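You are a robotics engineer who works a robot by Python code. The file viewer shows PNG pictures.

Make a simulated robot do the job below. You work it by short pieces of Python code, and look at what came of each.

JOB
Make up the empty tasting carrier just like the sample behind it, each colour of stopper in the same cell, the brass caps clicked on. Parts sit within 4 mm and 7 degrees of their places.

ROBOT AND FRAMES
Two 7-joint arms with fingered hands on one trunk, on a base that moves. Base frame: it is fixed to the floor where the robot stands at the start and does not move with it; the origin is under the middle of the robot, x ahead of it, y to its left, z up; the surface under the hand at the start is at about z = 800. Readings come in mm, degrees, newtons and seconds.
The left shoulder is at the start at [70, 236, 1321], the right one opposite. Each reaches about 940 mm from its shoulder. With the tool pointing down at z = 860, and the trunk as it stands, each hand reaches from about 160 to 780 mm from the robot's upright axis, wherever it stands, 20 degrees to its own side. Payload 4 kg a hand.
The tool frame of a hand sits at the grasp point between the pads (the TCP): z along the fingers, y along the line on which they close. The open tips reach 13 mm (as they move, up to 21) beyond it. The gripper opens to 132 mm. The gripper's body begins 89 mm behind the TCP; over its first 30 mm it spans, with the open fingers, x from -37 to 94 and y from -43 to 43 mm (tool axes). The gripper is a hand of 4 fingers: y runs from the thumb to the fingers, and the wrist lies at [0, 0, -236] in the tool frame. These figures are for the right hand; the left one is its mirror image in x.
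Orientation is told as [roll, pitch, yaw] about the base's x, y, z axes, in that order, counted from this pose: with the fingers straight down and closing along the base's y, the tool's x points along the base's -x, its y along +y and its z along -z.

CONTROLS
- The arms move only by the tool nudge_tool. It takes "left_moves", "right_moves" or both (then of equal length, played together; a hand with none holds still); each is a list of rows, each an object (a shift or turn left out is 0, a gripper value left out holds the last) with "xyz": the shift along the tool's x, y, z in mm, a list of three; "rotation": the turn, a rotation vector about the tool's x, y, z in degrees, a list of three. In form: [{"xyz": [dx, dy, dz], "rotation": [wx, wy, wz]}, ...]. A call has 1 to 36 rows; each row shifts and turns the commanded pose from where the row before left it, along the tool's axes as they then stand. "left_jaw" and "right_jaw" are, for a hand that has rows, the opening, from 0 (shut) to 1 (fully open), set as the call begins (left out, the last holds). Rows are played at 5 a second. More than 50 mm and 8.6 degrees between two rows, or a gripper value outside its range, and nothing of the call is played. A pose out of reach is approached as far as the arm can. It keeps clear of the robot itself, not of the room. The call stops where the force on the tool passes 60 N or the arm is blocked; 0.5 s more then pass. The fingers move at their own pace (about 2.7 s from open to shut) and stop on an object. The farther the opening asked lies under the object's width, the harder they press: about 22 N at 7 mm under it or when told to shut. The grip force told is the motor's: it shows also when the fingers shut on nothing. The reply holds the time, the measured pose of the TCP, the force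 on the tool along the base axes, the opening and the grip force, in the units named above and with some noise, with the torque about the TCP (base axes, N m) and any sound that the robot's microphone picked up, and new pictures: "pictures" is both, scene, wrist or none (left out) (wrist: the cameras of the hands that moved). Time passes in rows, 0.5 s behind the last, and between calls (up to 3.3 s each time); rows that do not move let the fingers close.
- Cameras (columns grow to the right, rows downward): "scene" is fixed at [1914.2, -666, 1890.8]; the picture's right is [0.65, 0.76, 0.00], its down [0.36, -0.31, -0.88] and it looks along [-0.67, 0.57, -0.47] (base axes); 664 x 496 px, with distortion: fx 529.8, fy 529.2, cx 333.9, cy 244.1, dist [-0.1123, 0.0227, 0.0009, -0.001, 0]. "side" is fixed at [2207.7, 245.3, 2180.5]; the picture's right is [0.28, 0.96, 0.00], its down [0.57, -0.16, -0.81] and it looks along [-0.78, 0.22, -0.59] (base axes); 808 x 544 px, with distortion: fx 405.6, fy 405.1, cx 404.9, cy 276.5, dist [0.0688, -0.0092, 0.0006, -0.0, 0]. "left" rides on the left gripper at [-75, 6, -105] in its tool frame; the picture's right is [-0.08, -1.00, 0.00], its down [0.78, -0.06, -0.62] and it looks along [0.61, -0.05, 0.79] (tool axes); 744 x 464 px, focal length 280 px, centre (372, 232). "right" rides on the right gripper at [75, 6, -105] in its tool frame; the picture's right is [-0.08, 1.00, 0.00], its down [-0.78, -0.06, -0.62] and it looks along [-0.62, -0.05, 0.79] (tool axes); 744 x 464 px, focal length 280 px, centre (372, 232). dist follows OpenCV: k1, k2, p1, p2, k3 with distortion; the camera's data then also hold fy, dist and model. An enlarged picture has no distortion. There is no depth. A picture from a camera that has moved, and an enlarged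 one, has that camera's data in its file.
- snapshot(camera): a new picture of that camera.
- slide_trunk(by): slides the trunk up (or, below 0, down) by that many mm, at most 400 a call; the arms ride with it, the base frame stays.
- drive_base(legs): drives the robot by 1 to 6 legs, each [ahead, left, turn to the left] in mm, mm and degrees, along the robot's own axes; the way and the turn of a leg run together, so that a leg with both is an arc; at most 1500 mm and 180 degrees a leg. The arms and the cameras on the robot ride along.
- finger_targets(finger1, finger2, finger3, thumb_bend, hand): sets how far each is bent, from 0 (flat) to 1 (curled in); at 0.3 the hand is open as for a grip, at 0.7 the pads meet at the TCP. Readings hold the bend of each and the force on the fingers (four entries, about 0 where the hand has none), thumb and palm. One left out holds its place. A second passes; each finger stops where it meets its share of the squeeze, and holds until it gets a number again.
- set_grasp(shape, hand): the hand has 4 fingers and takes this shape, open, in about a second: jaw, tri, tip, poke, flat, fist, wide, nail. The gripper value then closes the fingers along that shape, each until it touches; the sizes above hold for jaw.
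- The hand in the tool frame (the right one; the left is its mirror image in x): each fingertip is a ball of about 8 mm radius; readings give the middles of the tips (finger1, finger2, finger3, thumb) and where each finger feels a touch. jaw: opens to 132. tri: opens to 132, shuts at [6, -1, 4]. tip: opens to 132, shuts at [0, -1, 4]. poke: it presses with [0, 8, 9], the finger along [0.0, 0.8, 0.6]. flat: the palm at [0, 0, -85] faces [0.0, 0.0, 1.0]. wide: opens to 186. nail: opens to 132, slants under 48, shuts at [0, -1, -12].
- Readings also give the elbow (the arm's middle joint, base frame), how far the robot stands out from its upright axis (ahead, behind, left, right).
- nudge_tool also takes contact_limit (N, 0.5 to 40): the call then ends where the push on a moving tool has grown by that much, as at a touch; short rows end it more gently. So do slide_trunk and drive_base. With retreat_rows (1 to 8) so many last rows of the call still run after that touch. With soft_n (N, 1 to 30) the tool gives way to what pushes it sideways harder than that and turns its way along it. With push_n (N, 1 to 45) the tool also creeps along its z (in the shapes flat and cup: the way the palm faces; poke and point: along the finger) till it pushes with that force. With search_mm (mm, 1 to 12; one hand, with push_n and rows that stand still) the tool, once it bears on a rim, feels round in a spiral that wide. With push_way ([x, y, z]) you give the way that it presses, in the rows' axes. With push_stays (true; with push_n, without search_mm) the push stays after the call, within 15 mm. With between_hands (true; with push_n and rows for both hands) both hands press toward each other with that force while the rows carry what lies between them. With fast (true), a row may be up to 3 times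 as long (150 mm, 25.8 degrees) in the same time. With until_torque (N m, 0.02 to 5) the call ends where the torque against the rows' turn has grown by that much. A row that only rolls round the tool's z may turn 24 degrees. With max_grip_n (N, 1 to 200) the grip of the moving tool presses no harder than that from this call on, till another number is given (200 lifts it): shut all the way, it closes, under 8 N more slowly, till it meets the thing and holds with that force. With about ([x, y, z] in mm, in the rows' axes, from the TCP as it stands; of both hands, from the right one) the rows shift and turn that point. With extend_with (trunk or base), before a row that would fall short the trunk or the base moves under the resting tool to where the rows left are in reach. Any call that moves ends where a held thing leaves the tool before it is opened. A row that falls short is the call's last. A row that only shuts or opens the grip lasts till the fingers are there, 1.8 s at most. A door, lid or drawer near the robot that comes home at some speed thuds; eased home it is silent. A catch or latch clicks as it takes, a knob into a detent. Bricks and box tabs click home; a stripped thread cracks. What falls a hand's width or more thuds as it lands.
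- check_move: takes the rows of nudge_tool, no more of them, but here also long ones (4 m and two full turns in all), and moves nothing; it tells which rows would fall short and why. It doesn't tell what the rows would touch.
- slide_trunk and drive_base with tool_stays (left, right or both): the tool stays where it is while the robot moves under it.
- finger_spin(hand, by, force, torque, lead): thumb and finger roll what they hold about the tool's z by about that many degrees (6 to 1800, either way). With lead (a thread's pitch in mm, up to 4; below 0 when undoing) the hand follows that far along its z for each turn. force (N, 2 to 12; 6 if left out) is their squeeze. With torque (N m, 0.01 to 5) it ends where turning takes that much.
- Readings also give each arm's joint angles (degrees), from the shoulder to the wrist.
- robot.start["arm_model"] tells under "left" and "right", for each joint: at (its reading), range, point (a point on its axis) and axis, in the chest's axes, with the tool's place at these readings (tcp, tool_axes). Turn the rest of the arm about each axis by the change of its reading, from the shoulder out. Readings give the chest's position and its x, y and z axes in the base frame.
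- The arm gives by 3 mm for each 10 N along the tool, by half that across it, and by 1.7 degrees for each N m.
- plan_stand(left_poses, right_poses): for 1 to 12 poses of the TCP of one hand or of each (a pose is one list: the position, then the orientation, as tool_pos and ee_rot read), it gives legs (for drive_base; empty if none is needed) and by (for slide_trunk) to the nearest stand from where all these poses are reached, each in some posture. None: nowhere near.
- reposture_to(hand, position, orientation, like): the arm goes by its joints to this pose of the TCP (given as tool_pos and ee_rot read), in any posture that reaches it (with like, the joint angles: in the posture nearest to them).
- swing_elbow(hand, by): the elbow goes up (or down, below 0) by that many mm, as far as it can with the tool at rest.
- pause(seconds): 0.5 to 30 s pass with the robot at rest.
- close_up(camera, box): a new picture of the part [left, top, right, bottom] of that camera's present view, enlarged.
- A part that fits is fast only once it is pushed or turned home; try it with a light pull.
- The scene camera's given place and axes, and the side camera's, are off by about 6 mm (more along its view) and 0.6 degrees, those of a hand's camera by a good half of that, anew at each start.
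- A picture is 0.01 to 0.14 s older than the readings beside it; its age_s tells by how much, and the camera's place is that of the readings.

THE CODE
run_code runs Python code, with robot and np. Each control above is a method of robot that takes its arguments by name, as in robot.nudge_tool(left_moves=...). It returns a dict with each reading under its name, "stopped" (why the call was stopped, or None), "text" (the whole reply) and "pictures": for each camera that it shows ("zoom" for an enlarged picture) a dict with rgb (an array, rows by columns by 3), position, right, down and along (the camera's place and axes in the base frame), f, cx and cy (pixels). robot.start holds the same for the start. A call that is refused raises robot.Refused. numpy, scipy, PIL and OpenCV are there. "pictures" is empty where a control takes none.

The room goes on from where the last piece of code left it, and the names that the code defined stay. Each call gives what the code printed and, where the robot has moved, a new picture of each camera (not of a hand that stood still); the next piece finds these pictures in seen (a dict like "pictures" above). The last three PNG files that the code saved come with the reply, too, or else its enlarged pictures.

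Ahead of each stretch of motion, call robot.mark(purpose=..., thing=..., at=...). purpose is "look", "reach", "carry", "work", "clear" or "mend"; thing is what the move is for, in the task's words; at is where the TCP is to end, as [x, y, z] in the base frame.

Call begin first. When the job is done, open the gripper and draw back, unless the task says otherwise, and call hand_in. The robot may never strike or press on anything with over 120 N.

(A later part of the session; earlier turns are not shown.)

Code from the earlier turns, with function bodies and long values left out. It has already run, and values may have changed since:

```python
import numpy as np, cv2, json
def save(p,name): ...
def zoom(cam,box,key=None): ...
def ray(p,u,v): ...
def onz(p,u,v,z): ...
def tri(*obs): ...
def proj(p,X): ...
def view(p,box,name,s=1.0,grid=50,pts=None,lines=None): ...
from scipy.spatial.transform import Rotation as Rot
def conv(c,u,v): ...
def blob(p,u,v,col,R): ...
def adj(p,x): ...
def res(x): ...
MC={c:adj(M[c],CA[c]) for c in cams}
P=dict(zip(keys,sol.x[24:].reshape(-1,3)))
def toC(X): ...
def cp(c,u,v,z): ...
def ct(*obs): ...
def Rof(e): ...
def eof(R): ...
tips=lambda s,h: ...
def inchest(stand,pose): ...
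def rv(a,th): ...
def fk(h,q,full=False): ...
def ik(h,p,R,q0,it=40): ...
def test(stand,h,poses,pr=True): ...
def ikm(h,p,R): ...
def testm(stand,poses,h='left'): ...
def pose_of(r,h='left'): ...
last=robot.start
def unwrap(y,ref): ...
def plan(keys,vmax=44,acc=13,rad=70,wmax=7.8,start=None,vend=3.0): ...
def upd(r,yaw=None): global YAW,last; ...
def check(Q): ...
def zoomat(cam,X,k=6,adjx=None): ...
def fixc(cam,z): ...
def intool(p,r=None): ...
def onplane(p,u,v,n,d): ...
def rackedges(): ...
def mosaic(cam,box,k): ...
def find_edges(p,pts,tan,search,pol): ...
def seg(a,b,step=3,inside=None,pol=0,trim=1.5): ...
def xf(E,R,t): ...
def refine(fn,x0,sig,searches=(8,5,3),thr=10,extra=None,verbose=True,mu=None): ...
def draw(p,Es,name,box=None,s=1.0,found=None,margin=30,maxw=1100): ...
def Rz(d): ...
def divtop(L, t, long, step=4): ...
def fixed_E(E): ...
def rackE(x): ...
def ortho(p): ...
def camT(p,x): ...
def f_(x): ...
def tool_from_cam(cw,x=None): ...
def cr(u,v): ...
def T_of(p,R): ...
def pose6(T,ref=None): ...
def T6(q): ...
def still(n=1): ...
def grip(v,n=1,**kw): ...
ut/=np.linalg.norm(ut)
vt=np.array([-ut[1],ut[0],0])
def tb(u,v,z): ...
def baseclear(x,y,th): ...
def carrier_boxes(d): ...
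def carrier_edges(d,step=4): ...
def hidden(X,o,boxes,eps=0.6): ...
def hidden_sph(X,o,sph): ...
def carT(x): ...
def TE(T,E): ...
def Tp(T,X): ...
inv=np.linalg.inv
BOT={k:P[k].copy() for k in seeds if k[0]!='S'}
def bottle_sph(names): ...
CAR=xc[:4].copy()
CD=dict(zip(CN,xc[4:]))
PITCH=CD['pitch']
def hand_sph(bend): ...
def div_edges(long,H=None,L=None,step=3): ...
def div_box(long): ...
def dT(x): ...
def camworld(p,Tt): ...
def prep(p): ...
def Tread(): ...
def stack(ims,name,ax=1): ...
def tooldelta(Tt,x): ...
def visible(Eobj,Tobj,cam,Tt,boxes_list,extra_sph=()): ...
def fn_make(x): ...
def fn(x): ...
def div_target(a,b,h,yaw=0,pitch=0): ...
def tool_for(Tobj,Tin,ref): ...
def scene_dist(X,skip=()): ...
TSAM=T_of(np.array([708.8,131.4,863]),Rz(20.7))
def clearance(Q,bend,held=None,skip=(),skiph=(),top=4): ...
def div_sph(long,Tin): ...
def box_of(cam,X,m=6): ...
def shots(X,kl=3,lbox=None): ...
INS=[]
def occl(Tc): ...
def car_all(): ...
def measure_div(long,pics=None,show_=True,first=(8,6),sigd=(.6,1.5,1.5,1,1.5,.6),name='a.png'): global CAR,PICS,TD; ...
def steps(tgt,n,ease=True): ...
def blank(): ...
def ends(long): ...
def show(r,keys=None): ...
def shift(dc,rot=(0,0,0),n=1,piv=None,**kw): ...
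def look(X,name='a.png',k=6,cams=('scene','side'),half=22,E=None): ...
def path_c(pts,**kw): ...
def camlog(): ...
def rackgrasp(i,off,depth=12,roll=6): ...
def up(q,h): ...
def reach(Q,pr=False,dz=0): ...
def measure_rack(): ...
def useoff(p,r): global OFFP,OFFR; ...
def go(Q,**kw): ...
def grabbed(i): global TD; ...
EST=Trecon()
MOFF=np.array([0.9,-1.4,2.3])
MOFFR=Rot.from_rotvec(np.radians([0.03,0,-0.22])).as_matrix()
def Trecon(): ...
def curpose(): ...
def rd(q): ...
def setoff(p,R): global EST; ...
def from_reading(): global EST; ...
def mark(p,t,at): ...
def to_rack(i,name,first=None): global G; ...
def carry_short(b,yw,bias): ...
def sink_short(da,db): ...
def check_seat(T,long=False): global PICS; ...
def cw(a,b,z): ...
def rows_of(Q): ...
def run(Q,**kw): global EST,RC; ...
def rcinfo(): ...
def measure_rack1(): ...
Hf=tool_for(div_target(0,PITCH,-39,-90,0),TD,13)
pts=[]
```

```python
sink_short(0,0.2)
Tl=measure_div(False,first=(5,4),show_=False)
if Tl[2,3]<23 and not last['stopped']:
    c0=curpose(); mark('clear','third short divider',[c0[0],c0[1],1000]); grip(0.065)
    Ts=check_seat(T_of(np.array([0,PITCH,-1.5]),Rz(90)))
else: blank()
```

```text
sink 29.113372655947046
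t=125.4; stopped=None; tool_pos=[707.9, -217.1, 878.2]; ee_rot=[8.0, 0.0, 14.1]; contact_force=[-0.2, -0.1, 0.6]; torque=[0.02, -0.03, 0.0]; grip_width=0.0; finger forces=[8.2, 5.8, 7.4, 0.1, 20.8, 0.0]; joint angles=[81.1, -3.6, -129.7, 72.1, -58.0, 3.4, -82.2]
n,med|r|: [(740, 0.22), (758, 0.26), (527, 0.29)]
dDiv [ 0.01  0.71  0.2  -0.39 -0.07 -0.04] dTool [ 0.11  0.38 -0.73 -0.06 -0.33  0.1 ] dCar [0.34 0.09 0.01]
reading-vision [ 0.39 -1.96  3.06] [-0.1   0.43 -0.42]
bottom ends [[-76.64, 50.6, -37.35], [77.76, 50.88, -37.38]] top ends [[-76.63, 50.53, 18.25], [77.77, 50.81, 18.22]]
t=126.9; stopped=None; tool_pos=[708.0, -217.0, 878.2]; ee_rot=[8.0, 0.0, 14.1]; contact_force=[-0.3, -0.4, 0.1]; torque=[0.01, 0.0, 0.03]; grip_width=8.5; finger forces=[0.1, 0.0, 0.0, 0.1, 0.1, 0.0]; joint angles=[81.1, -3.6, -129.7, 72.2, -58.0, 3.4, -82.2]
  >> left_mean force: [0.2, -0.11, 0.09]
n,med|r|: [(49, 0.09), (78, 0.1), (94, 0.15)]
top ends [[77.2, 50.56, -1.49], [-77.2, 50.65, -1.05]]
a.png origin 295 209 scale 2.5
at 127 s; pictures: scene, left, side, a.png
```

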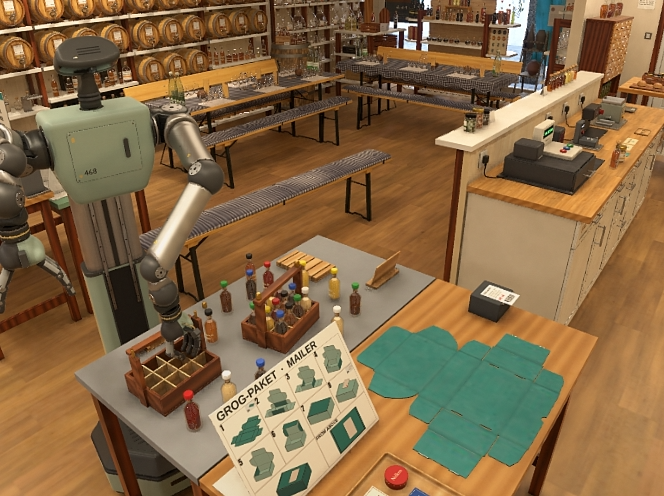

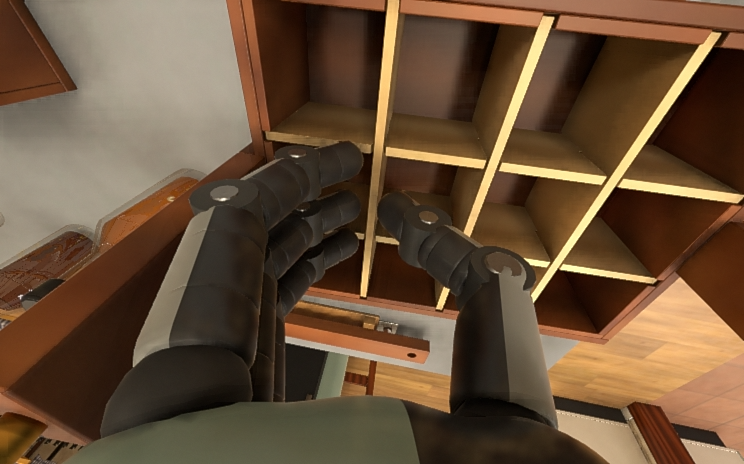

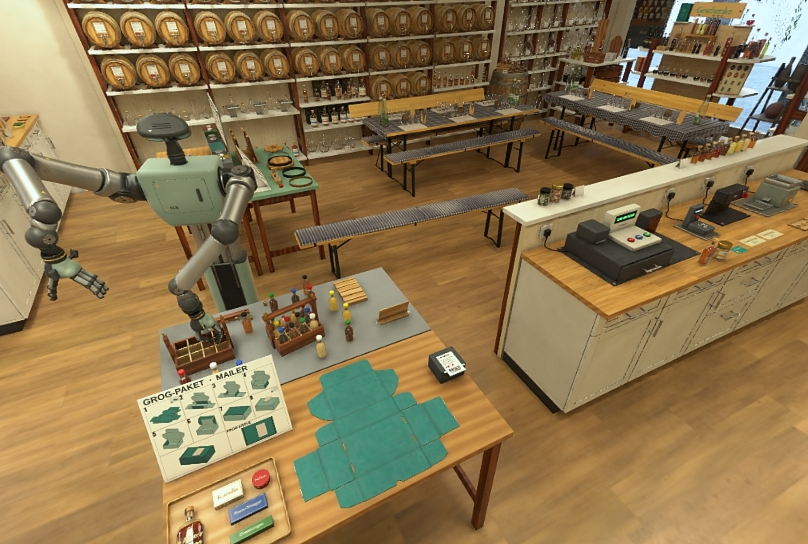

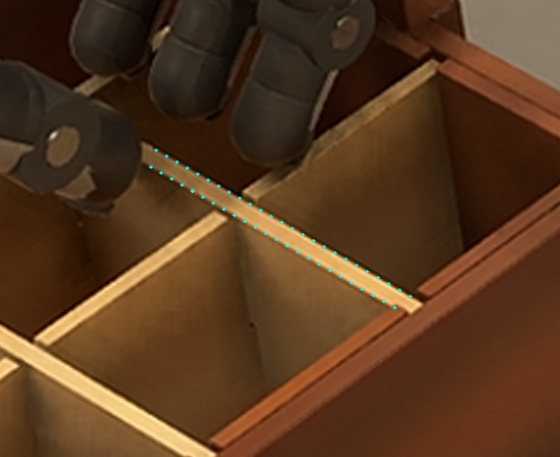

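```python
INS.append((T_of(np.array([0,PITCH,-1.4]),Rz(90)),False))
def profile_lines(c,prof,cam):
    d=np.array(cam['position'])-np.r_[c[:2],850]; d[2]=0; d/=np.linalg.norm(d); n=np.array([-d[1],d[0],0])
    return [np.array([np.r_[c[:2],z]+s*r*n for r,z in prof]) for s in(-1,1)]
ims=[]
for k in('red2','yellow2','green2'):
    c=BOT[k]; cam=MC['scene']; q=proj(cam,[[c[0],c[1],860]])[0]
    d=np.array(cam['position'])-c; d[2]=0; d/=np.linalg.norm(d); n=np.array([-d[1],d[0],0])
    # rectified view on the upright plane through the axis
    U,Zz=np.meshgrid(np.arange(-35,35,0.2),np.arange(935,780,-0.2)); X=c[None,None,:]*[1,1,0]+U[...,None]*n+Zz[...,None]*np.array([0,0,1.])
    q=proj(cam,X.reshape(-1,3)).reshape(U.shape+(2,)).astype(np.float32)-0.5
    im=cv2.remap(cam['rgb'],q[...,0],q[...,1],cv2.INTER_CUBIC)
    for z in range(790,935,10): y=int((935-z)*5); cv2.line(im,(0,y),(12,y),(0,255,255),1); cv2.putText(im,str(z),(14,y+4),0,0.35,(0,255,255),1)
    ims.append(im)
stack(ims,'a.png')
```

```text
at 127 s; pictures: a.png
```

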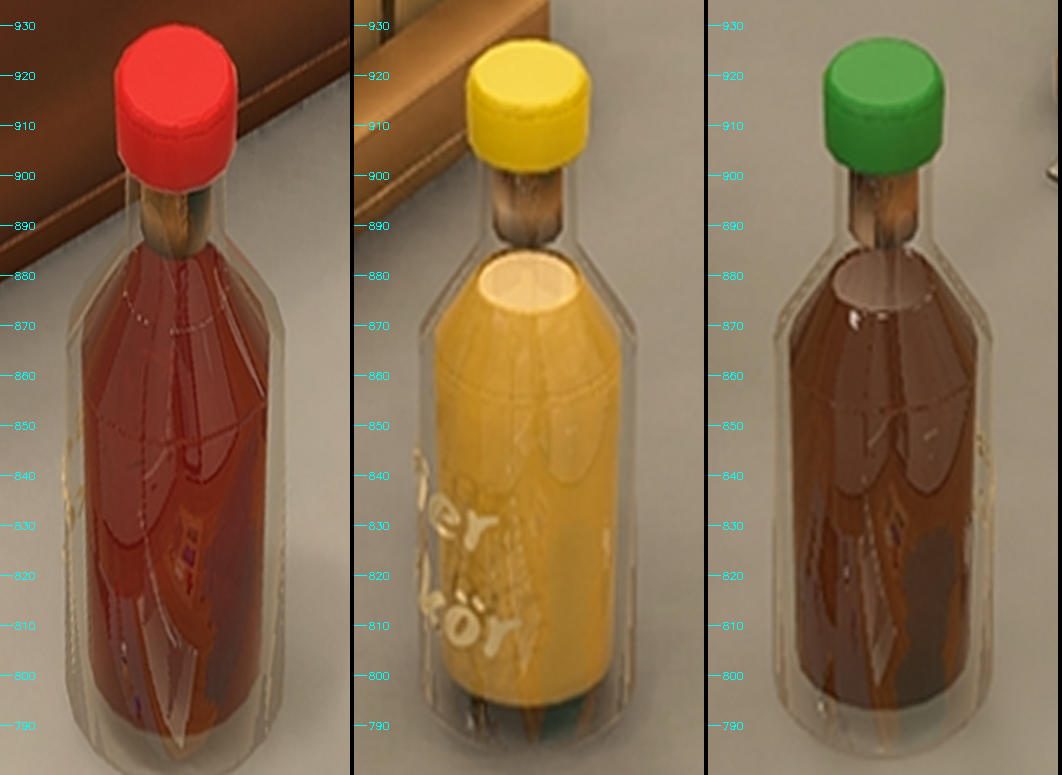

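```python
x_,y_,th_=last['robot x, y, heading']
for zc in(1443,1400,1370):
    print(zc,{k:[int(v) for v in (lambda b:(b[0],b[1][3]))(ikm('left',*inchest((x_+2,y_-3,th_,zc),list(BOT[k][:2])+[919,0,0,100])))] for k in BOT})
```

```text
1443 {'green1': [13, 130], 'blue1': [16, 127], 'red1': [23, 120], 'black1': [14, 129], 'yellow1': [28, 98], 'yellow2': [28, 70], 'green2': [22, 31], 'white1': [23, 35], 'black2': [24, 112], 'red2': [-224, 3], 'white2': [-87, 18], 'blue2': [-7, 19]}
1400 {'green1': [6, 137], 'blue1': [10, 133], 'red1': [17, 126], 'black1': [8, 135], 'yellow1': [26, 103], 'yellow2': [26, 75], 'green2': [24, 40], 'white1': [24, 44], 'black2': [22, 117], 'red2': [-241, 11], 'white2': [2, 23], 'blue2': [14, 26]}
1370 {'green1': [2, 141], 'blue1': [6, 137], 'red1': [14, 129], 'black1': [4, 139], 'yellow1': [19, 105], 'yellow2': [21, 77], 'green2': [22, 44], 'white1': [22, 49], 'black2': [21, 121], 'red2': [-208, 15], 'white2': [11, 27], 'blue2': [19, 33]}
at 127 s; pictures: none, as the robot has not moved
```

```python
RC=EST[:3,:3].copy(); c0=curpose(); B=BOT['black2']
Q=plan([cw(-25,25,975)+[6,0,c0[5]+5],cw(-75,70,1030),[B[0],B[1],1020,2,0,103.7]],rad=[40,50])
print(len(Q)); clearance(Q[1:],last['left_bend']); reach(Q)
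mark('reach','black-stoppered bottle',[B[0],B[1],918]); go(Q)
r=upd(robot.set_grasp(shape='tip',hand='left')); print(r['left_bend'],r['left_fingertips'])
```

```text
17
clear: [(('hand', 'posts'), (8.7, 0.0)), (('hand', 'carrier'), (33.0, 0.0)), (('hand', 'table'), (73.3, 0.0)), (('hand', 'black2'), (85.3, 15.0))]
joint margins [20, 19, 19, 19, 20, 21, 22, 23, 23, 23, 23, 23, 22, 22, 21, 20]
t=130.7; stopped=None; tool_pos=[619.1, -83.5, 1022.9]; ee_rot=[2.6, -0.1, 103.3]; contact_force=[-0.9, 0.2, 0.5]; torque=[0.02, 0.0, -0.02]; grip_width=8.6; finger forces=[0.0, 0.1, 0.0, 0.1, 0.1, 0.0]; joint angles=[89.8, 37.0, -111.7, 123.2, -70.9, -9.6, 11.6]
t=131.6; stopped=None; tool_pos=[619.2, -84.1, 1022.5]; ee_rot=[2.6, -0.1, 103.2]; contact_force=[1.3, 0.9, 0.1]; torque=[-0.01, -0.03, 0.01]; grip_width=132.0; finger forces=[0.0, 0.0, 0.0, 0.0, 0.0, 0.1]; joint angles=[89.7, 37.0, -111.8, 123.1, -70.9, -9.6, 11.3]
[0.1, 0.31, 0.1, 0.32] [[-22.4, 93.6, -6.0], [0.3, 73.5, 5.8], [22.6, 94.1, -4.8], [-0.4, -71.3, 5.1]]
at 132 s; pictures: scene, left, side
```

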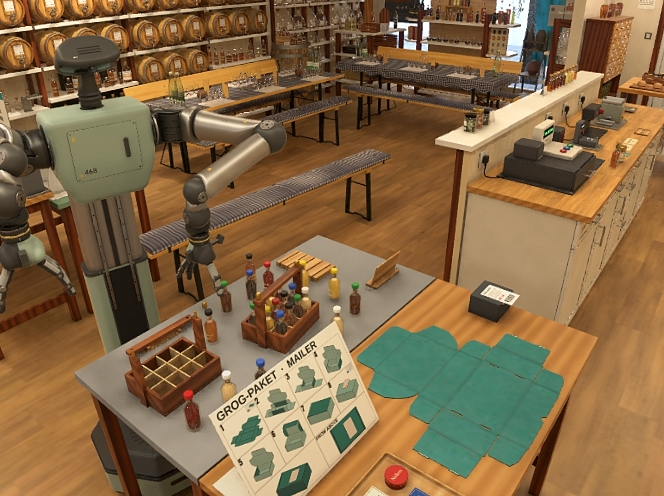

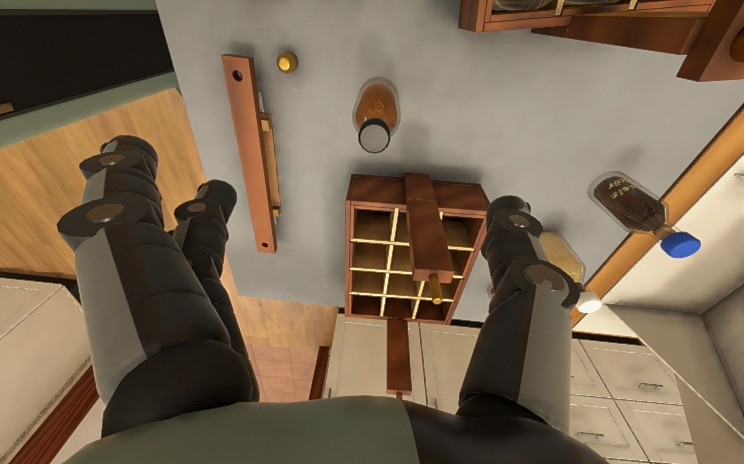

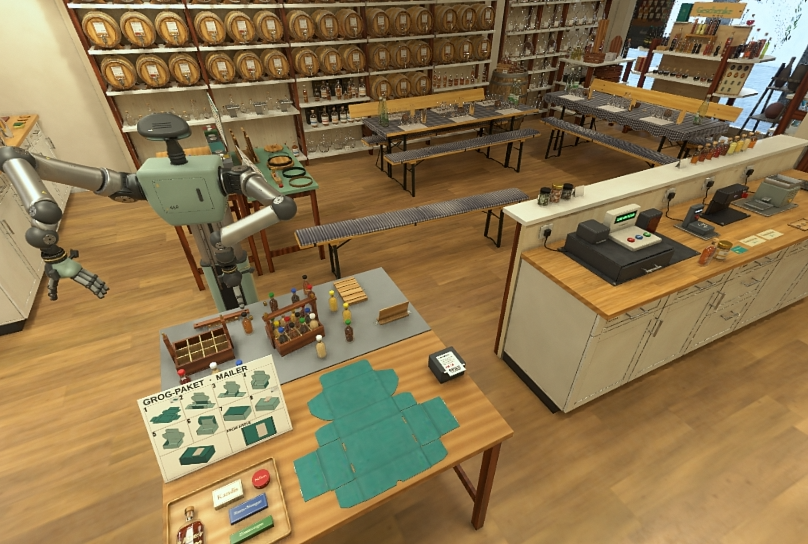

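```python
def hull_edges(circ,o,step=2.5,keep=None):
    "silhouette of the convex hull of coaxial circles [(r,z)], seen from o (object frame)"
    a=np.linspace(0,2*np.pi,120,endpoint=False); X=np.vstack([np.c_[r*np.cos(a),r*np.sin(a),np.full(len(a),z)] for r,z in circ])
    w=X.mean(0)-o; w/=np.linalg.norm(w); u=np.cross(w,[0.01,0.02,1]); u/=np.linalg.norm(u); v=np.cross(w,u); D=X-o
    q=np.c_[D@u,D@v]/(D@w)[:,None]; idx=cv2.convexHull((q*1e4).astype(np.float32),returnPoints=False)[:,0]; H=X[np.r_[idx,idx[0]]]
    s=np.r_[0,np.cumsum(np.linalg.norm(np.diff(H,axis=0),axis=1))]; ss=np.arange(step/2,s[-1]-0.3,step)
    f=lambda t:np.stack([np.interp(t,s,c) for c in H.T],1); Pp=f(ss); T=f(ss+0.25)-f(ss-0.25); T/=np.linalg.norm(T,axis=1)[:,None]
    E=np.c_[Pp,T,np.zeros((len(Pp),4))]; return E if keep is None else E[keep(Pp)]
STOP=[(11.2,6.8),(12.15,5.6),(12.15,-6.8)]; LIQ=[(18.5,-50),(17.3,-106)]; GLS=[(21.6,-47),(21.6,-112)]
def bottle_edges(o,glass=True):
    E=[hull_edges(STOP,o,1.5),hull_edges(LIQ,o,2.5,lambda X:(X[:,2]<-53)&(X[:,2]>-104))]
    if glass: E.append(hull_edges(GLS,o,2.5,lambda X:(X[:,2]<-50)&(X[:,2]>-109)))
    return np.vstack(E)
def bsph(names): return [np.r_[BOT[k]+[0,0,z],r] for k in names for z,r in[(0,15.5),(-19,13),(-39,23),(-57,24.5),(-77,24.5),(-97,24.5)]]
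bottle_sph=bsph
def posts_box(): return np.array([[[-3.5,s*110.2-3.5,100],[3.5,s*110.2+3.5,132]] for s in(-1,1)],float)
SAMBOX=np.array([[[-84,-118,-65],[84,118,0]],[[-16,-124,104],[16,124,122]],[[-16,-118,0],[16,-103,143]],[[-16,103,0],[16,118,143]],[[-72,-97,0],[72,97,66]]],float)
POSTER=(T_of(P['tNR']*[1,1,0],np.stack([ut,vt,[0,0,1]],1)),np.array([[[645,5,1000],[700,445,1062]],[[690,5,800],[760,445,1010]]],float))
def occl(Tc): return [(Tc,np.r_[carrier_boxes(CD),posts_box()]),(TSAM,SAMBOX),POSTER]+[(Tc@T,div_box(l)) for T,l in INS]
def bX(Tb): return Tp(Tb,[[x,y,z] for x in(-22,22) for y in(-22,22) for z in(-116,7)])
def measure_pick(name,use_car=False,k=3,first=(22,14,8),name_png='a.png'):
    "tool pose against a standing bottle, from the hand camera"
    p0,R0_=pose_of(last); Tt=T_of(0.5*(EST[:3,3]+p0-MOFF),EST[:3,:3]); Tb=T_of(BOT[name],np.eye(3)); setoff_=None
    pic=prep(mosaic('left',box_of('left',bX(Tb),12),k)); x=np.zeros(6); oth=bsph([n for n in BOT if n!=name])
    for se in[first,(5,3)]:
        T1=tooldelta(Tt,x); cam=camworld(pic,T1); E=bottle_edges(Tp(inv(Tb),cam['position']),glass=se!=first)
        v=visible(E,Tb,cam,T1,occl(carT(CAR)),oth); Ew=TE(Tb,E[v])
        x=refine(lambda x:[(camworld(pic,tooldelta(Tt,x)),Ew)],x,[2.5,2.5,1.0,.1,.1,.15],searches=se,mu=np.zeros(6),verbose=se!=first)
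    T1=tooldelta(Tt,x); print('dTool',x,'sd',refine.sd[:3]); setoff(T1[:3,3],T1[:3,:3]); draw(camworld(pic,T1),[Ew],name_png,maxw=500); return x
x=measure_pick('black2'); print(curpose(),BOT['black2'])
```

```text
n,med|r|: [(145, 0.35)]
dTool [-0.32  0.65 -0.82 -0.21  0.51  0.02] sd [0.11 0.28 0.36]
reading-vision [ 1.58 -1.96  3.22] [ 0.17  0.1  -0.52]
a.png origin 279 119 scale 1.6317
[ 617.62  -82.14 1019.28    2.54    0.09  103.72] [617.57 -82.89 914.03]
at 132 s; pictures: a.png
```

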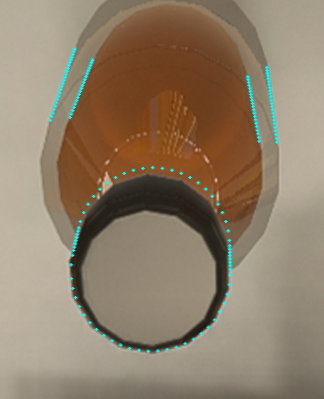

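```python
STOP=[(11.0,6.3),(11.95,5.1),(11.95,-6.2)]; LIQ=[(18.3,-50),(17.1,-106)]; GLS=[(21.4,-47),(21.4,-112)]
EST=T_of(EST[:3,3],Rof([2.3,0,103.6]))
def measure_pick(name,k=3,first=(22,14,8),name_png='a.png'):
    p0,R0_=pose_of(last); Rm=Rot.from_matrix([EST[:3,:3],MOFFR.T@R0_]).mean().as_matrix()
    Tt=T_of(0.5*(EST[:3,3]+p0-MOFF),Rm); Tb=T_of(BOT[name],np.eye(3))
    pic=prep(mosaic('left',box_of('left',bX(Tb),12),k)); pic['ss']=k/2; x=np.zeros(3); oth=bsph([n for n in BOT if n!=name]); z3=np.zeros(3)
    for se in[first,(6,5)]:
        T1=tooldelta(Tt,np.r_[x,z3]); cam=camworld(pic,T1); E=bottle_edges(Tp(inv(Tb),cam['position']),glass=se!=first)
        v=visible(E,Tb,cam,T1,occl(carT(CAR)),oth); Ew=TE(Tb,E[v])
        x=refine(lambda x:[(camworld(pic,tooldelta(Tt,np.r_[x,z3])),Ew)],x,[1.5,1.5,0.3],searches=se,mu=np.zeros(3),verbose=se!=first)
    T1=tooldelta(Tt,np.r_[x,z3]); print('dTool',x,'sd',refine.sd[:3]); setoff(T1[:3,3],T1[:3,:3]); draw(camworld(pic,T1),[Ew],name_png,maxw=450); return x
x=measure_pick('black2'); print(curpose(),BOT['black2'])
```

```text
n,med|r|: [(151, 0.62)]
dTool [-0.47  0.19 -1.1 ] sd [0.04 0.1  0.24]
reading-vision [ 1.71 -1.87  3.86] [ 0.03  0.16 -0.31]
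a.png origin 279 119 scale 1.4903
[ 617.49  -82.23 1018.64    2.45   -0.04  103.51] [617.57 -82.89 914.03]
at 132 s; pictures: a.png
```

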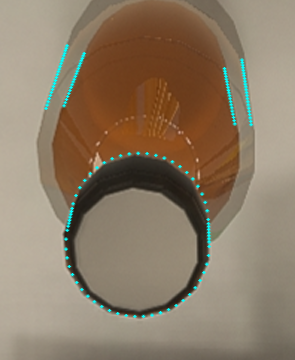

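```python
RC=EST[:3,:3].copy()
def grasp_pose(name,yaw,roll=2.0):
    R=Rof([roll,0,yaw]); return list(BOT[name]-R@np.array([0,-0.4,4.8]))+[roll,0,yaw]
G=grasp_pose('black2',103.7)
Q=plan([up(G,40),G],rad=20,vmax=25,acc=8); print(len(Q))
r=run(Q,left_jaw=0.30); print(r['left_bend'],r['left_fingertips'])
x=measure_pick('black2'); print(curpose(),np.round(G,2))
```

```text
8
t=133.5; stopped=None; tool_pos=[620.0, -84.0, 923.6]; ee_rot=[2.1, -0.1, 103.6]; contact_force=[-1.0, 0.3, 0.2]; torque=[0.0, 0.0, -0.01]; grip_width=47.6; finger forces=[0.1, 0.0, 0.1, 0.0, 0.0, 0.0]; joint angles=[79.4, 33.7, -117.2, 112.2, -61.8, -18.3, 3.3]
[0.02, 0.58, 0.01, 0.54] [[-23.6, 101.4, -12.3], [-0.1, 28.3, 5.1], [22.8, 102.4, -11.9], [-0.3, -37.0, 3.5]]
n,med|r|: [(154, 0.44)]
dTool [ 0.11 -0.8  -0.39] sd [0.03 0.08 0.13]
reading-vision [ 1.67 -0.43  3.93] [ 0.05  0.06 -0.16]
a.png origin 240 97 scale 0.9167
[618.33 -83.57 919.67   2.05  -0.04 103.76] [617.35 -82.95 918.84   2.     0.   103.7 ]
at 134 s; pictures: scene, left, side, a.png
```

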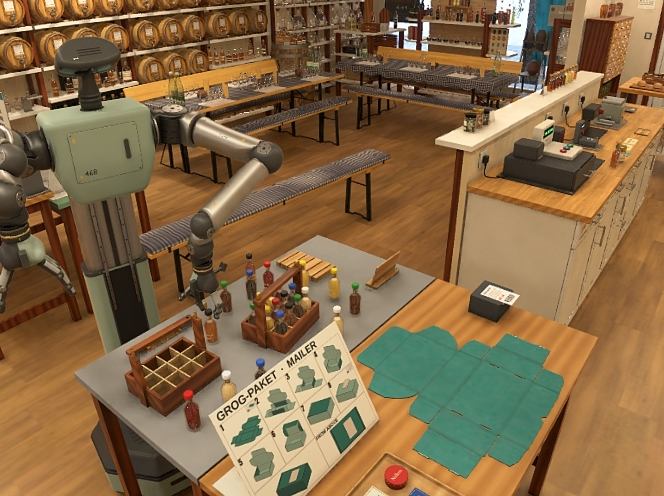

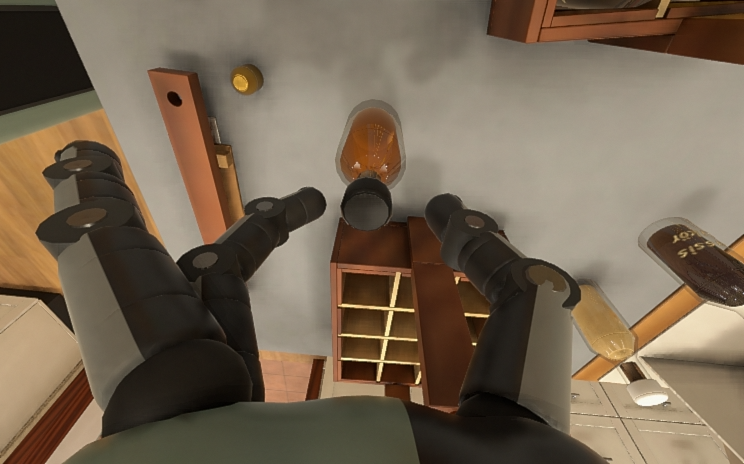

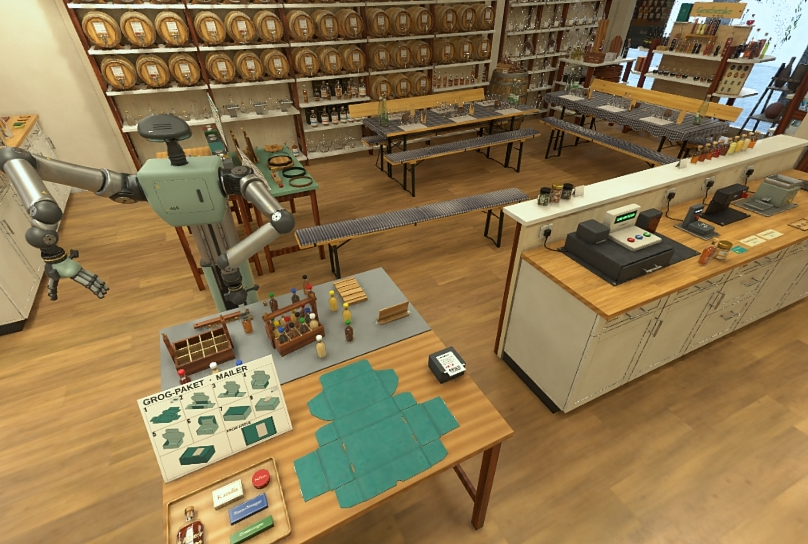

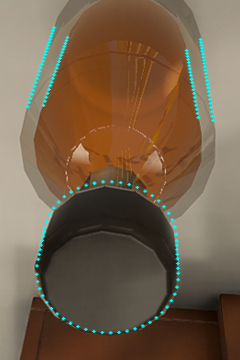

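```python
def hand_sph(bend):
    S_=[]
    def chain(x,base,Ls,ang,rs,sg,zt):
        p=np.array(base,float); J=[p]
        for L,a in zip(Ls,np.radians(ang)): J.append(J[-1]+L*np.array([np.sin(a),np.cos(a)]))
        J=np.array(J); J+=np.array([0,0.3,0.7,1])[:,None]*(np.array(zt)-J[-1])
        for p,q,r0,r1 in zip(J[:-1],J[1:],rs[:-1],rs[1:]):
            for t in np.linspace(0,1,6): m=p+(q-p)*t; S_.append([x,sg*m[0],m[1],r0+(r1-r0)*t])
    for x,b in zip((-23,0,23),bend[:3]):
        d=b-0.3; tip=(np.interp(b,[0,.1,.3,.58,.65,.7],[103,94,74.3,28.3,15,7.5]),np.interp(b,[0,.1,.3,.58,.7],[-13,-5.5,5,5.1,4.8]))
        chain(x,(31,-88),(48.7,33.5,22.8),(34.9-58.3*d,19.5-121*d,10-148*d),(10,10,9,8.3),1,tip)
    b=bend[3]; d=b-0.3; chain(0,(31,-88),(48.5,32.5,22),(31.8-39.4*d,25.2-180*d,12.6-114*d),(11.5,11.5,10.5,9.5),-1,(np.interp(b,[.3,.54,.65,.7],[75,37,16,8.5]),3.4))
    for x in(-14,0,14):
        for y in(-20,0,20): S_.append([x,y,-110,25])
    for z in(-150,-180,-210,-240,-280): S_.append([0,0,z,45])
    for x in(-45,-60): S_.append([x,6,-112,10])
    S_.append([-80,6,-108,18]); S_.append([28,0,-98,12]); S_.append([28,0,-120,12])
    return np.array(S_,float)
r=grip(0.0,n=2,max_grip_n=16); print(r['left_bend'],r['left_fingertips'],r['left_touch'],r['left_grasp_force'])
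def measure_held(with_car=True,first=(14,10,6),name='a.png',sigb=(1.5,1.5,1,1.5,1.5),show_=True,ccams=(0,1,2)):
    "held bottle (TB in tool), tool and carrier from the three cameras"
    global TB,CAR,PICS
    p0,R0_=pose_of(last); Tt=T_of(0.5*(EST[:3,3]+p0-MOFF),EST[:3,:3]); Ec=car_all(); Tc0=carT(CAR)
    Xb=bX(Tt@TB); Xall=np.vstack([Xb,Tp(Tc0,Ec[:,:3])]) if with_car else Xb
    pics=dict(scene=prep(fixc('scene',mosaic('scene',box_of('scene',Xall),6))),side=prep(fixc('side',mosaic('side',box_of('side',Xall),6))),left=prep(mosaic('left',box_of('left',Xall,10),3))); PICS=pics
    def parts(x):
        T1=tooldelta(Tt,x[5:11]); Tb=T1@TB@dT(np.r_[x[:5],0]); Tc=carT(CAR+[x[11],x[12],0,x[13]])
        return T1,Tb,Tc,[pics['scene'],pics['side'],camworld(pics['left'],T1)]
    def fn(x):
        T1,Tb,Tc,C=parts(x); b=TE(Tc,Ec)
        return [(c_,np.vstack([TE(Tb,e),b[v]])) for c_,e,v in zip(C,EB,V)]
    x=np.zeros(14); sig=np.r_[sigb,[2,2,1.5],[.3]*3 if with_car else [.02]*3,[.4,.4,.2]]; bs=bsph(list(BOT))
    for se in[first,(5,4,3)]:
        T1,Tb,Tc,C=parts(x); oc=occl(Tc); EB=[];V=[]; own=[np.r_[Tp(Tb,[0,0,z]),r] for z,r in[(0,15.5),(-19,13),(-39,23),(-57,24.5),(-77,24.5),(-97,24.5)]]
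        for c_ in C:
            e=bottle_edges(Tp(inv(Tb),c_['position']),glass=se!=first); vv=visible(e,Tb,c_,T1,oc,bs)
            vv&=(e[:,2]>-10)|~hidden_sph(Tp(Tb,e[:,:3]),np.array(c_['position']),own[:1]); EB.append(e[vv]); V.append(visible(Ec,Tc,c_,T1,oc,bs+own)&with_car)
        x=refine(fn,x,sig,searches=se,mu=np.zeros(14),thr=7,verbose=se!=first)
    print('dBot',x[:5],'dTool',x[5:11],'dCar',x[11:14])
    T1,Tb,Tc,C=parts(x); F=fn(x)
    if show_: stack([draw(F[0][0],[F[0][1]],None,maxw=600),draw(F[2][0],[F[2][1]],None,maxw=750)],name)
    else: blank()
    TB=TB@dT(np.r_[x[:5],0]); CAR=CAR+[x[11],x[12],0,x[13]]; setoff(T1[:3,3],T1[:3,:3])
    Tl=inv(Tc)@Tb; print('bottom',Tp(Tl,[0,0,-116]),'stopper',Tl[:3,3],'| in tool',TB[:3,3],Tp(TB,[0,0,-116])); return Tl
TB=inv(EST)@T_of(BOT['black2'],np.eye(3)); B0=BOT.pop('black2')
Tl=measure_held(with_car=True); print(Tp(EST@TB,[[0,0,0],[0,0,-116]]),B0)
```

```text
t=136.6; stopped=None; tool_pos=[620.1, -84.7, 922.5]; ee_rot=[2.1, -0.1, 103.6]; contact_force=[-0.3, 0.4, -0.1]; torque=[-0.01, 0.0, 0.01]; grip_width=17.2; finger forces=[0.0, 13.9, 0.0, 0.0, 13.8, 0.0]; joint angles=[79.4, 33.5, -117.2, 112.1, -61.8, -18.3, 3.3]
  >> left_mean force: [-0.04, 0.13, -0.01]
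[0.19, 0.65, 0.23, 0.65] [[-23.2, 85.3, 1.2], [-0.2, 16.3, 4.7], [22.8, 81.1, 2.7], [-0.4, -16.4, 3.0]] [None, [0.5, 12.4, 3.9], None, [-1.4, -8.7, 2.7]] 15.4
n,med|r|: [(999, 0.27), (998, 0.21), (596, 0.54)]
dBot [-0.54 -0.81  0.46  0.09 -0.89] dTool [ 0.63 -0.82  0.05 -0.19  0.23  0.05] dCar [-0.5  -0.01  0.03]
reading-vision [ 0.71 -0.44  2.52] [ 0.25 -0.17 -0.21]
bottom [-54.61 199.   -64.35] stopper [-55.85 199.51  51.64] | in tool [-0.18  1.11  5.23] [  0.13  -4.83 121.08]
[[618.07 -84.41 914.8 ]
 [619.4  -84.61 798.81]] [617.57 -82.89 914.03]
at 137 s; pictures: scene, left, side, a.png
```

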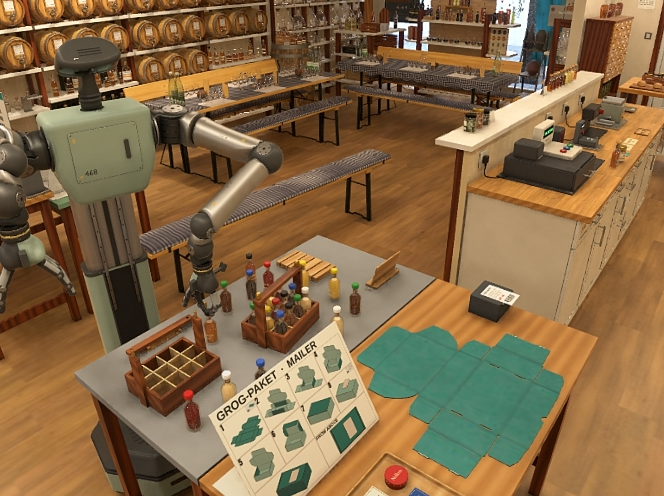

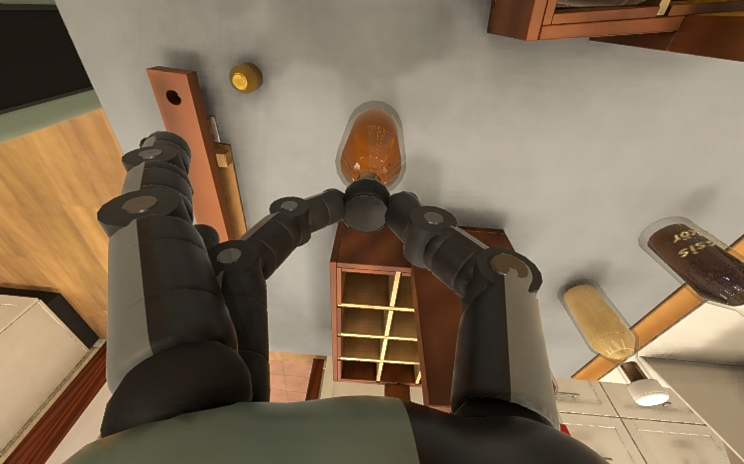

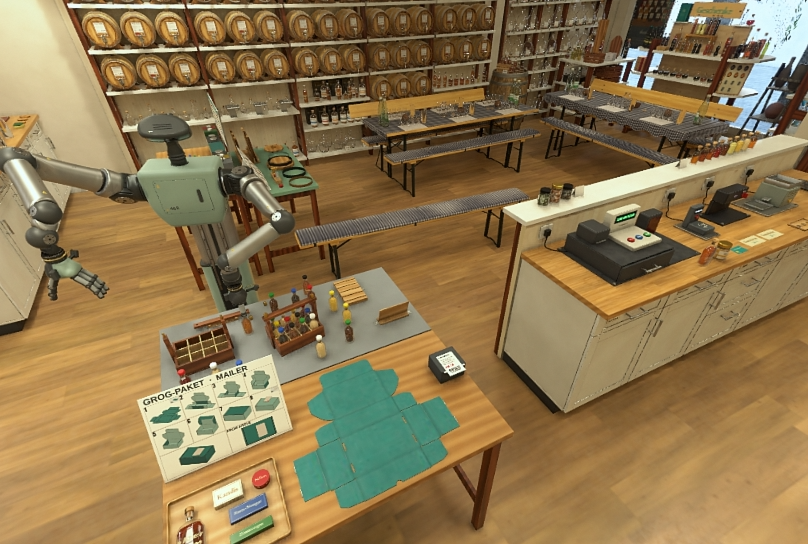

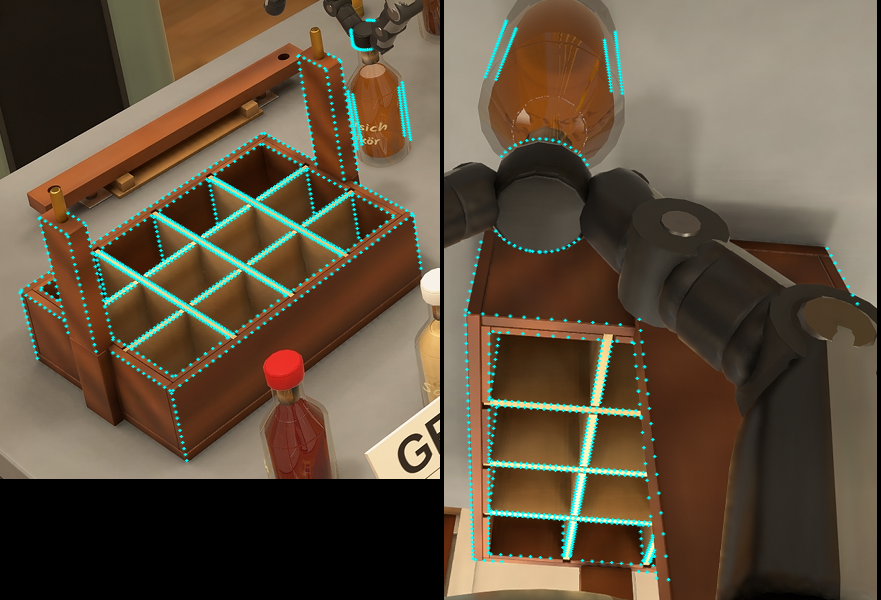

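```python
CELL={f'{r_}{j+1}':((i-1)*PITCH,(j-1.5)*PITCH) for i,r_ in enumerate('ABC') for j in range(4)}
def bottle_target(a,b,h,yaw,TB_=None):
    TB_=TB if TB_ is None else TB_; R=Rof([0,0,yaw]); ax=R@TB_[:3,2]; w=np.cross(ax,[0,0,1.]); R=Rot.from_rotvec(w/max(np.linalg.norm(w),1e-9)*np.arcsin(np.linalg.norm(w))).as_matrix()@R
    return list(pose6(T_of(Tp(carT(CAR),[a,b,h+116])-R@TB_[:3,3],R),yaw))
def bot_sph(TB_=None):
    TB_=TB if TB_ is None else TB_; a=np.linspace(0,2*np.pi,12,endpoint=False)
    X=[[17.7*np.cos(t),17.7*np.sin(t),z,4] for z in(-112,-90,-70,-50) for t in a]+[[0,0,0,12.5],[0,0,-30,14]]; X=np.array(X); return np.c_[Tp(TB_,X[:,:3]),X[:,3]]
BH=[0.22,0.65,0.22,0.65]; BO=[0.1,0.6,0.1,0.6]
def place_check(cell,yaw,TB_=None):
    a,b=CELL[cell]; Qp=np.array([bottle_target(a,b,h,yaw,TB_) for h in(60,10,-25,-57)])
    for bd in(BH,BO): clearance(Qp,bd,top=3,skip=('table',))
cell='B3'; a,b=CELL[cell]; yaw=103.7; c0=curpose(); H=bottle_target(a,b,10,yaw)
Q=plan([up(list(c0),120),cw(-55,100,1035),[H[0],H[1],1035]+H[3:],H],rad=[60,40,25],acc=9,vmax=36)
print(len(Q)); clearance(Q[2:],last['left_bend'],bot_sph(),top=5); reach(Q); place_check(cell,yaw)
```

```text
16
clear: [(('held', 'posts'), (10.1, 6.75)), (('held', 'table'), (25.6, 0.0)), (('hand', 'posts'), (36.5, 6.5)), (('held', 'carrier'), (50.7, 7.0)), (('hand', 'sample'), (68.8, 0.0))]
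joint margins [23, 22, 22, 21, 21, 22, 23, 23, 24, 24, 24, 24, 24, 24, 24]
clear: [(('hand', 'posts'), (22.6, 3.0)), (('hand', 'carrier'), (59.2, 3.0)), (('hand', 'white2'), (135.0, 3.0))]
clear: [(('hand', 'posts'), (22.6, 3.0)), (('hand', 'carrier'), (66.5, 3.0)), (('hand', 'white2'), (133.4, 3.0))]
at 137 s; pictures: none, as the robot has not moved
```

```python
Q=plan([up(list(c0),120),cw(-66,95,1035),[H[0],H[1],1035]+H[3:],H],rad=[60,40,25],acc=9,vmax=36)
clearance(Q[2:],last['left_bend'],bot_sph(),top=3)
mark('carry','black-stoppered bottle',bottle_target(a,b,-57,yaw)); r=go(Q); print(r['left_bend'])
Tl=measure_held(first=(20,14,8),sigb=(1.5,1.5,1,2,2)); print(CELL[cell])
```

```text
clear: [(('held', 'posts'), (19.7, 7.5)), (('held', 'table'), (23.9, 0.0)), (('hand', 'posts'), (43.0, 7.5))]
t=141.1; stopped=None; tool_pos=[714.4, -240.7, 996.8]; ee_rot=[2.5, 0.0, 103.6]; contact_force=[0.1, -1.1, -2.6]; torque=[0.07, -0.01, -0.03]; grip_width=17.1; finger forces=[0.1, 13.7, 0.0, 0.1, 13.8, 0.0]; joint angles=[88.4, 8.0, -113.2, 87.7, -66.1, 1.6, 7.6]
[0.25, 0.65, 0.27, 0.65]
n,med|r|: [(882, 0.26), (904, 0.26), (578, 0.45)]
dBot [ 0.8  -0.94 -0.43  2.76  1.38] dTool [-2.1   0.24  0.36 -0.26 -0.35  0.09] dCar [ 0.16 -0.01 -0.05]
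reading-vision [ 2.25 -1.15  2.02] [ 0.21 -0.11 -0.19]
bottom [-3.   30.99 10.15] stopper [ -2.18  25.59 126.02] | in tool [0.93 0.53 5.64] [ -4.84  -4.02 121.4 ]
(np.float64(0.0), np.float64(25.29342113480401))
at 141 s; pictures: scene, left, side, a.png
```

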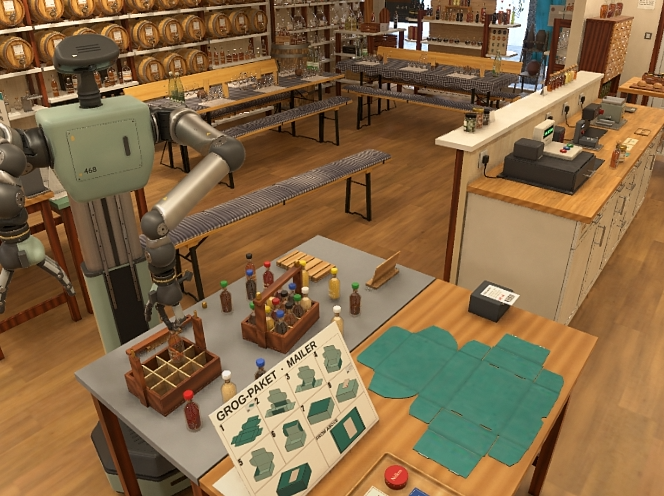

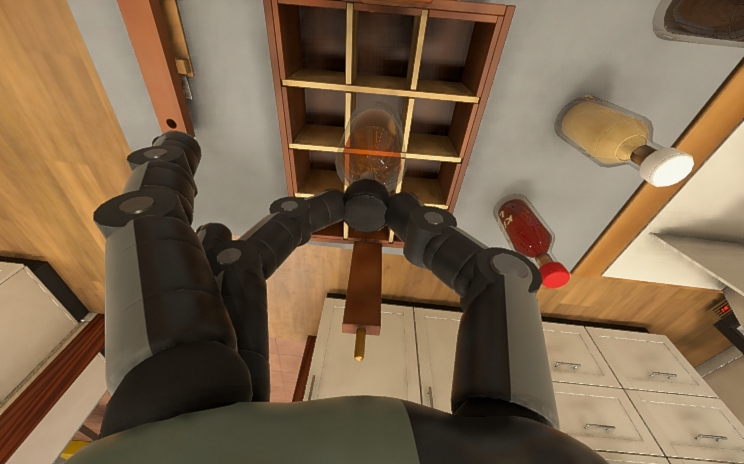

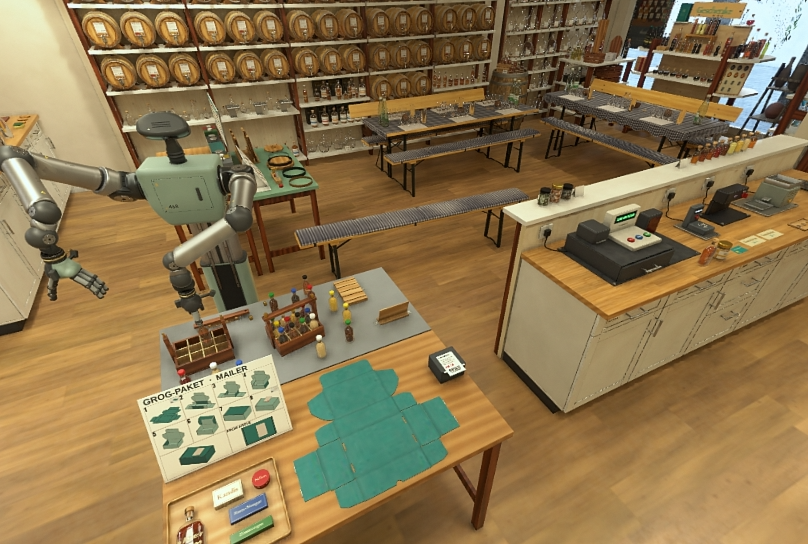

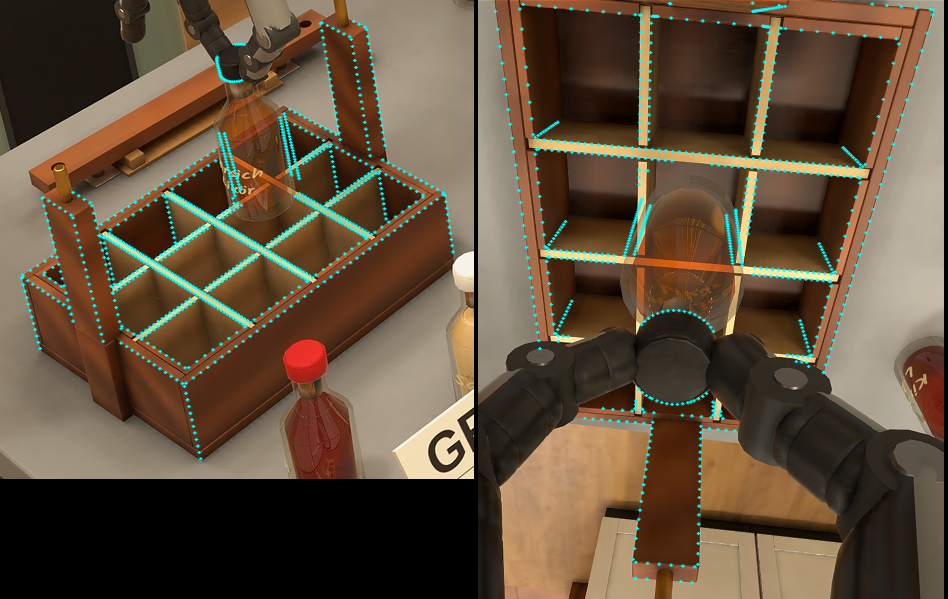

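```python
def TB_from(top,bot):
    z=np.array(top,float)-bot; z/=np.linalg.norm(z); x=np.cross([0,1,0],z); x/=np.linalg.norm(x); return T_of(np.array(top,float),np.stack([x,np.cross(z,x),z],1))
TB=TB_from([-0.18,1.11,5.23],[0.13,-4.83,121.08])
OUT=[(21.4,-47),(21.4,-112),(19.5,-115.5),(9.7,-22)]
def show_bottle(name='a.png',sz=480):
    Tb=EST@TB; ims=[]
    for c_ in(PICS['scene'],PICS['side'],camworld(PICS['left'],EST)):
        o=Tp(inv(Tb),c_['position']); E=TE(Tb,np.vstack([hull_edges(OUT,o,6),hull_edges(STOP,o,4)]))
        q=proj(c_,E[:,:3]); m=(q.min(0)+q.max(0))/2; h=(q.max(0)-q.min(0))[1]*0.56; w=h*0.62
        ims.append(draw(c_,[E],None,box=[m[0]-w,m[1]-h,m[0]+w,m[1]+h],s=sz*1.3/(2*h)))
    stack(ims,name)
show_bottle()
```

```text
at 141 s; pictures: a.png
```

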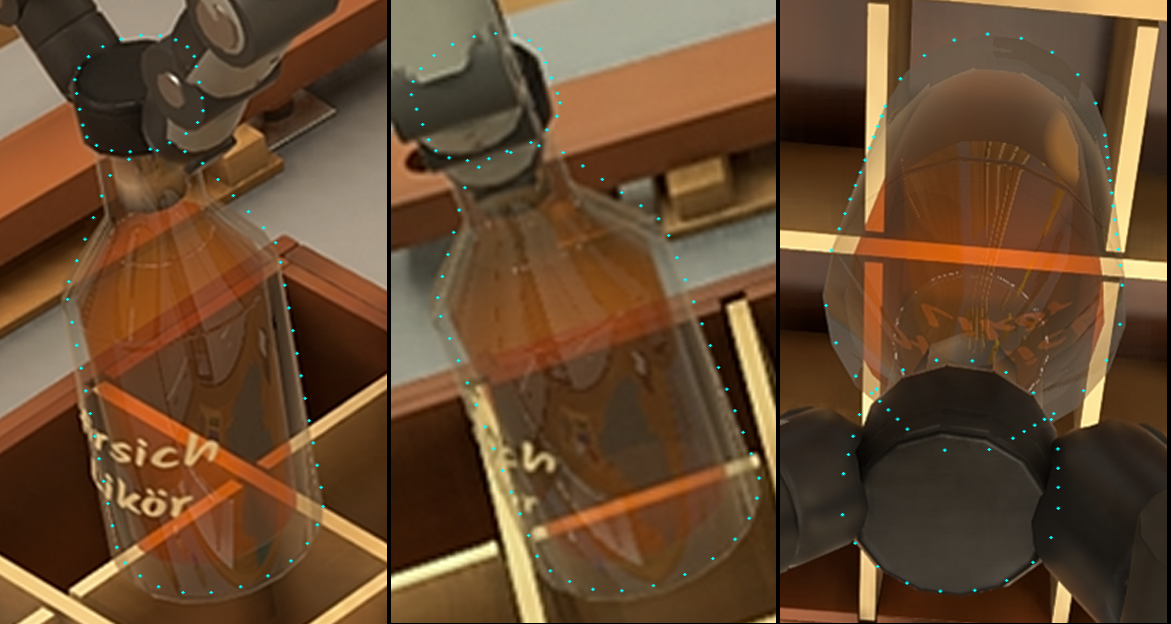

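```python
OUT=[(21.45,-47),(20.8,-115.7),(9.7,-22)]
def bottle_edges(o,glass=True):
    E=[hull_edges(STOP,o,1.5),hull_edges(LIQ,o,4,lambda X:(X[:,2]<-53)&(X[:,2]>-104))]
    if glass: E.append(hull_edges(OUT,o,2.0,lambda X:(X[:,2]<-27)))
    return np.vstack(E)
OWN=[(0,15.5),(-19,13),(-39,23),(-57,24.5),(-77,24.5),(-97,24.5)]
def measure_held(with_car=True,first=(20,12,8),name='a.png',sigb=(.5,.5,.4,.6,.6),pics=None,bs_=(5,4,3)):
    global TB,CAR,PICS
    p0,R0_=pose_of(last); Tt=T_of(0.5*(EST[:3,3]+p0-MOFF),EST[:3,:3]); Ec=car_all(); Tc0=carT(CAR)
    if pics is None:
        Xb=bX(Tt@TB); Xall=np.vstack([Xb,Tp(Tc0,Ec[:,:3])]) if with_car else Xb
        pics=dict(scene=prep(fixc('scene',mosaic('scene',box_of('scene',Xall),6))),side=prep(fixc('side',mosaic('side',box_of('side',Xall),6))),left=prep(mosaic('left',box_of('left',Xall,10),3)))
    PICS=pics
    def parts(x):
        T1=tooldelta(Tt,x[5:11]); Tb=T1@TB@dT(np.r_[x[:5],0]); Tc=carT(CAR+[x[11],x[12],0,x[13]])
        return T1,Tb,Tc,[pics['scene'],pics['side'],camworld(pics['left'],T1)]
    def fn(x):
        T1,Tb,Tc,C=parts(x); b=TE(Tc,Ec)
        return [(c_,np.vstack([TE(Tb,e),b[v]])) for c_,e,v in zip(C,EB,V)]
    x=np.zeros(14); sig=np.r_[sigb,[2,2,1.5],[.3]*3 if with_car else [.02]*3,[.3,.3,.2]]; bs=bsph(list(BOT))
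    for stg,se in enumerate([first,bs_] if with_car else [bs_,(4,3)]):
        T1,Tb,Tc,C=parts(x); oc=occl(Tc); EB=[];V=[]; own=[np.r_[Tp(Tb,[0,0,z]),r] for z,r in OWN]
        for c_ in C:
            e=bottle_edges(Tp(inv(Tb),c_['position'])); vv=visible(e,Tb,c_,T1,oc,bs)
            vv&=(e[:,2]>-10)|~hidden_sph(Tp(Tb,e[:,:3]),np.array(c_['position']),own[:1])
            if with_car and stg==0: vv[:]=False
            EB.append(e[vv]); V.append(visible(Ec,Tc,c_,T1,oc,bs+own)&with_car)
        x=refine(fn,x,sig,searches=se,mu=np.zeros(14),thr=6,verbose=stg==1)
    print('dBot',x[:5],'dTool',x[5:11],'dCar',x[11:14])
    T1,Tb,Tc,C=parts(x); TB=TB@dT(np.r_[x[:5],0]); CAR=CAR+[x[11],x[12],0,x[13]]; setoff(T1[:3,3],T1[:3,:3])
    Tl=inv(Tc)@Tb; print('bottom',Tp(Tl,[0,0,-116]),'stopper',Tl[:3,3],'| in tool',TB[:3,3],Tp(TB,[0,0,-116])); show_bottle(name,330); return Tl
Tl=measure_held(pics=PICS); print(np.round(CELL[cell],1))
```

```text
n,med|r|: [(971, 0.29), (999, 0.27), (652, 0.49)]
dBot [-0.99  0.1  -0.93  0.21 -0.53] dTool [-0.47  0.02  0.06 -0.06  0.06 -0.01] dCar [ 0.03  0.01 -0.  ]
reading-vision [ 2.04 -1.3   2.1 ] [ 0.27 -0.17 -0.17]
bottom [-2.65 26.09  9.45] stopper [ -2.64  25.79 125.44] | in tool [0.81 1.16 6.16] [  0.05  -4.35 122.03]
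[ 0.  25.3]
at 141 s; pictures: a.png
```

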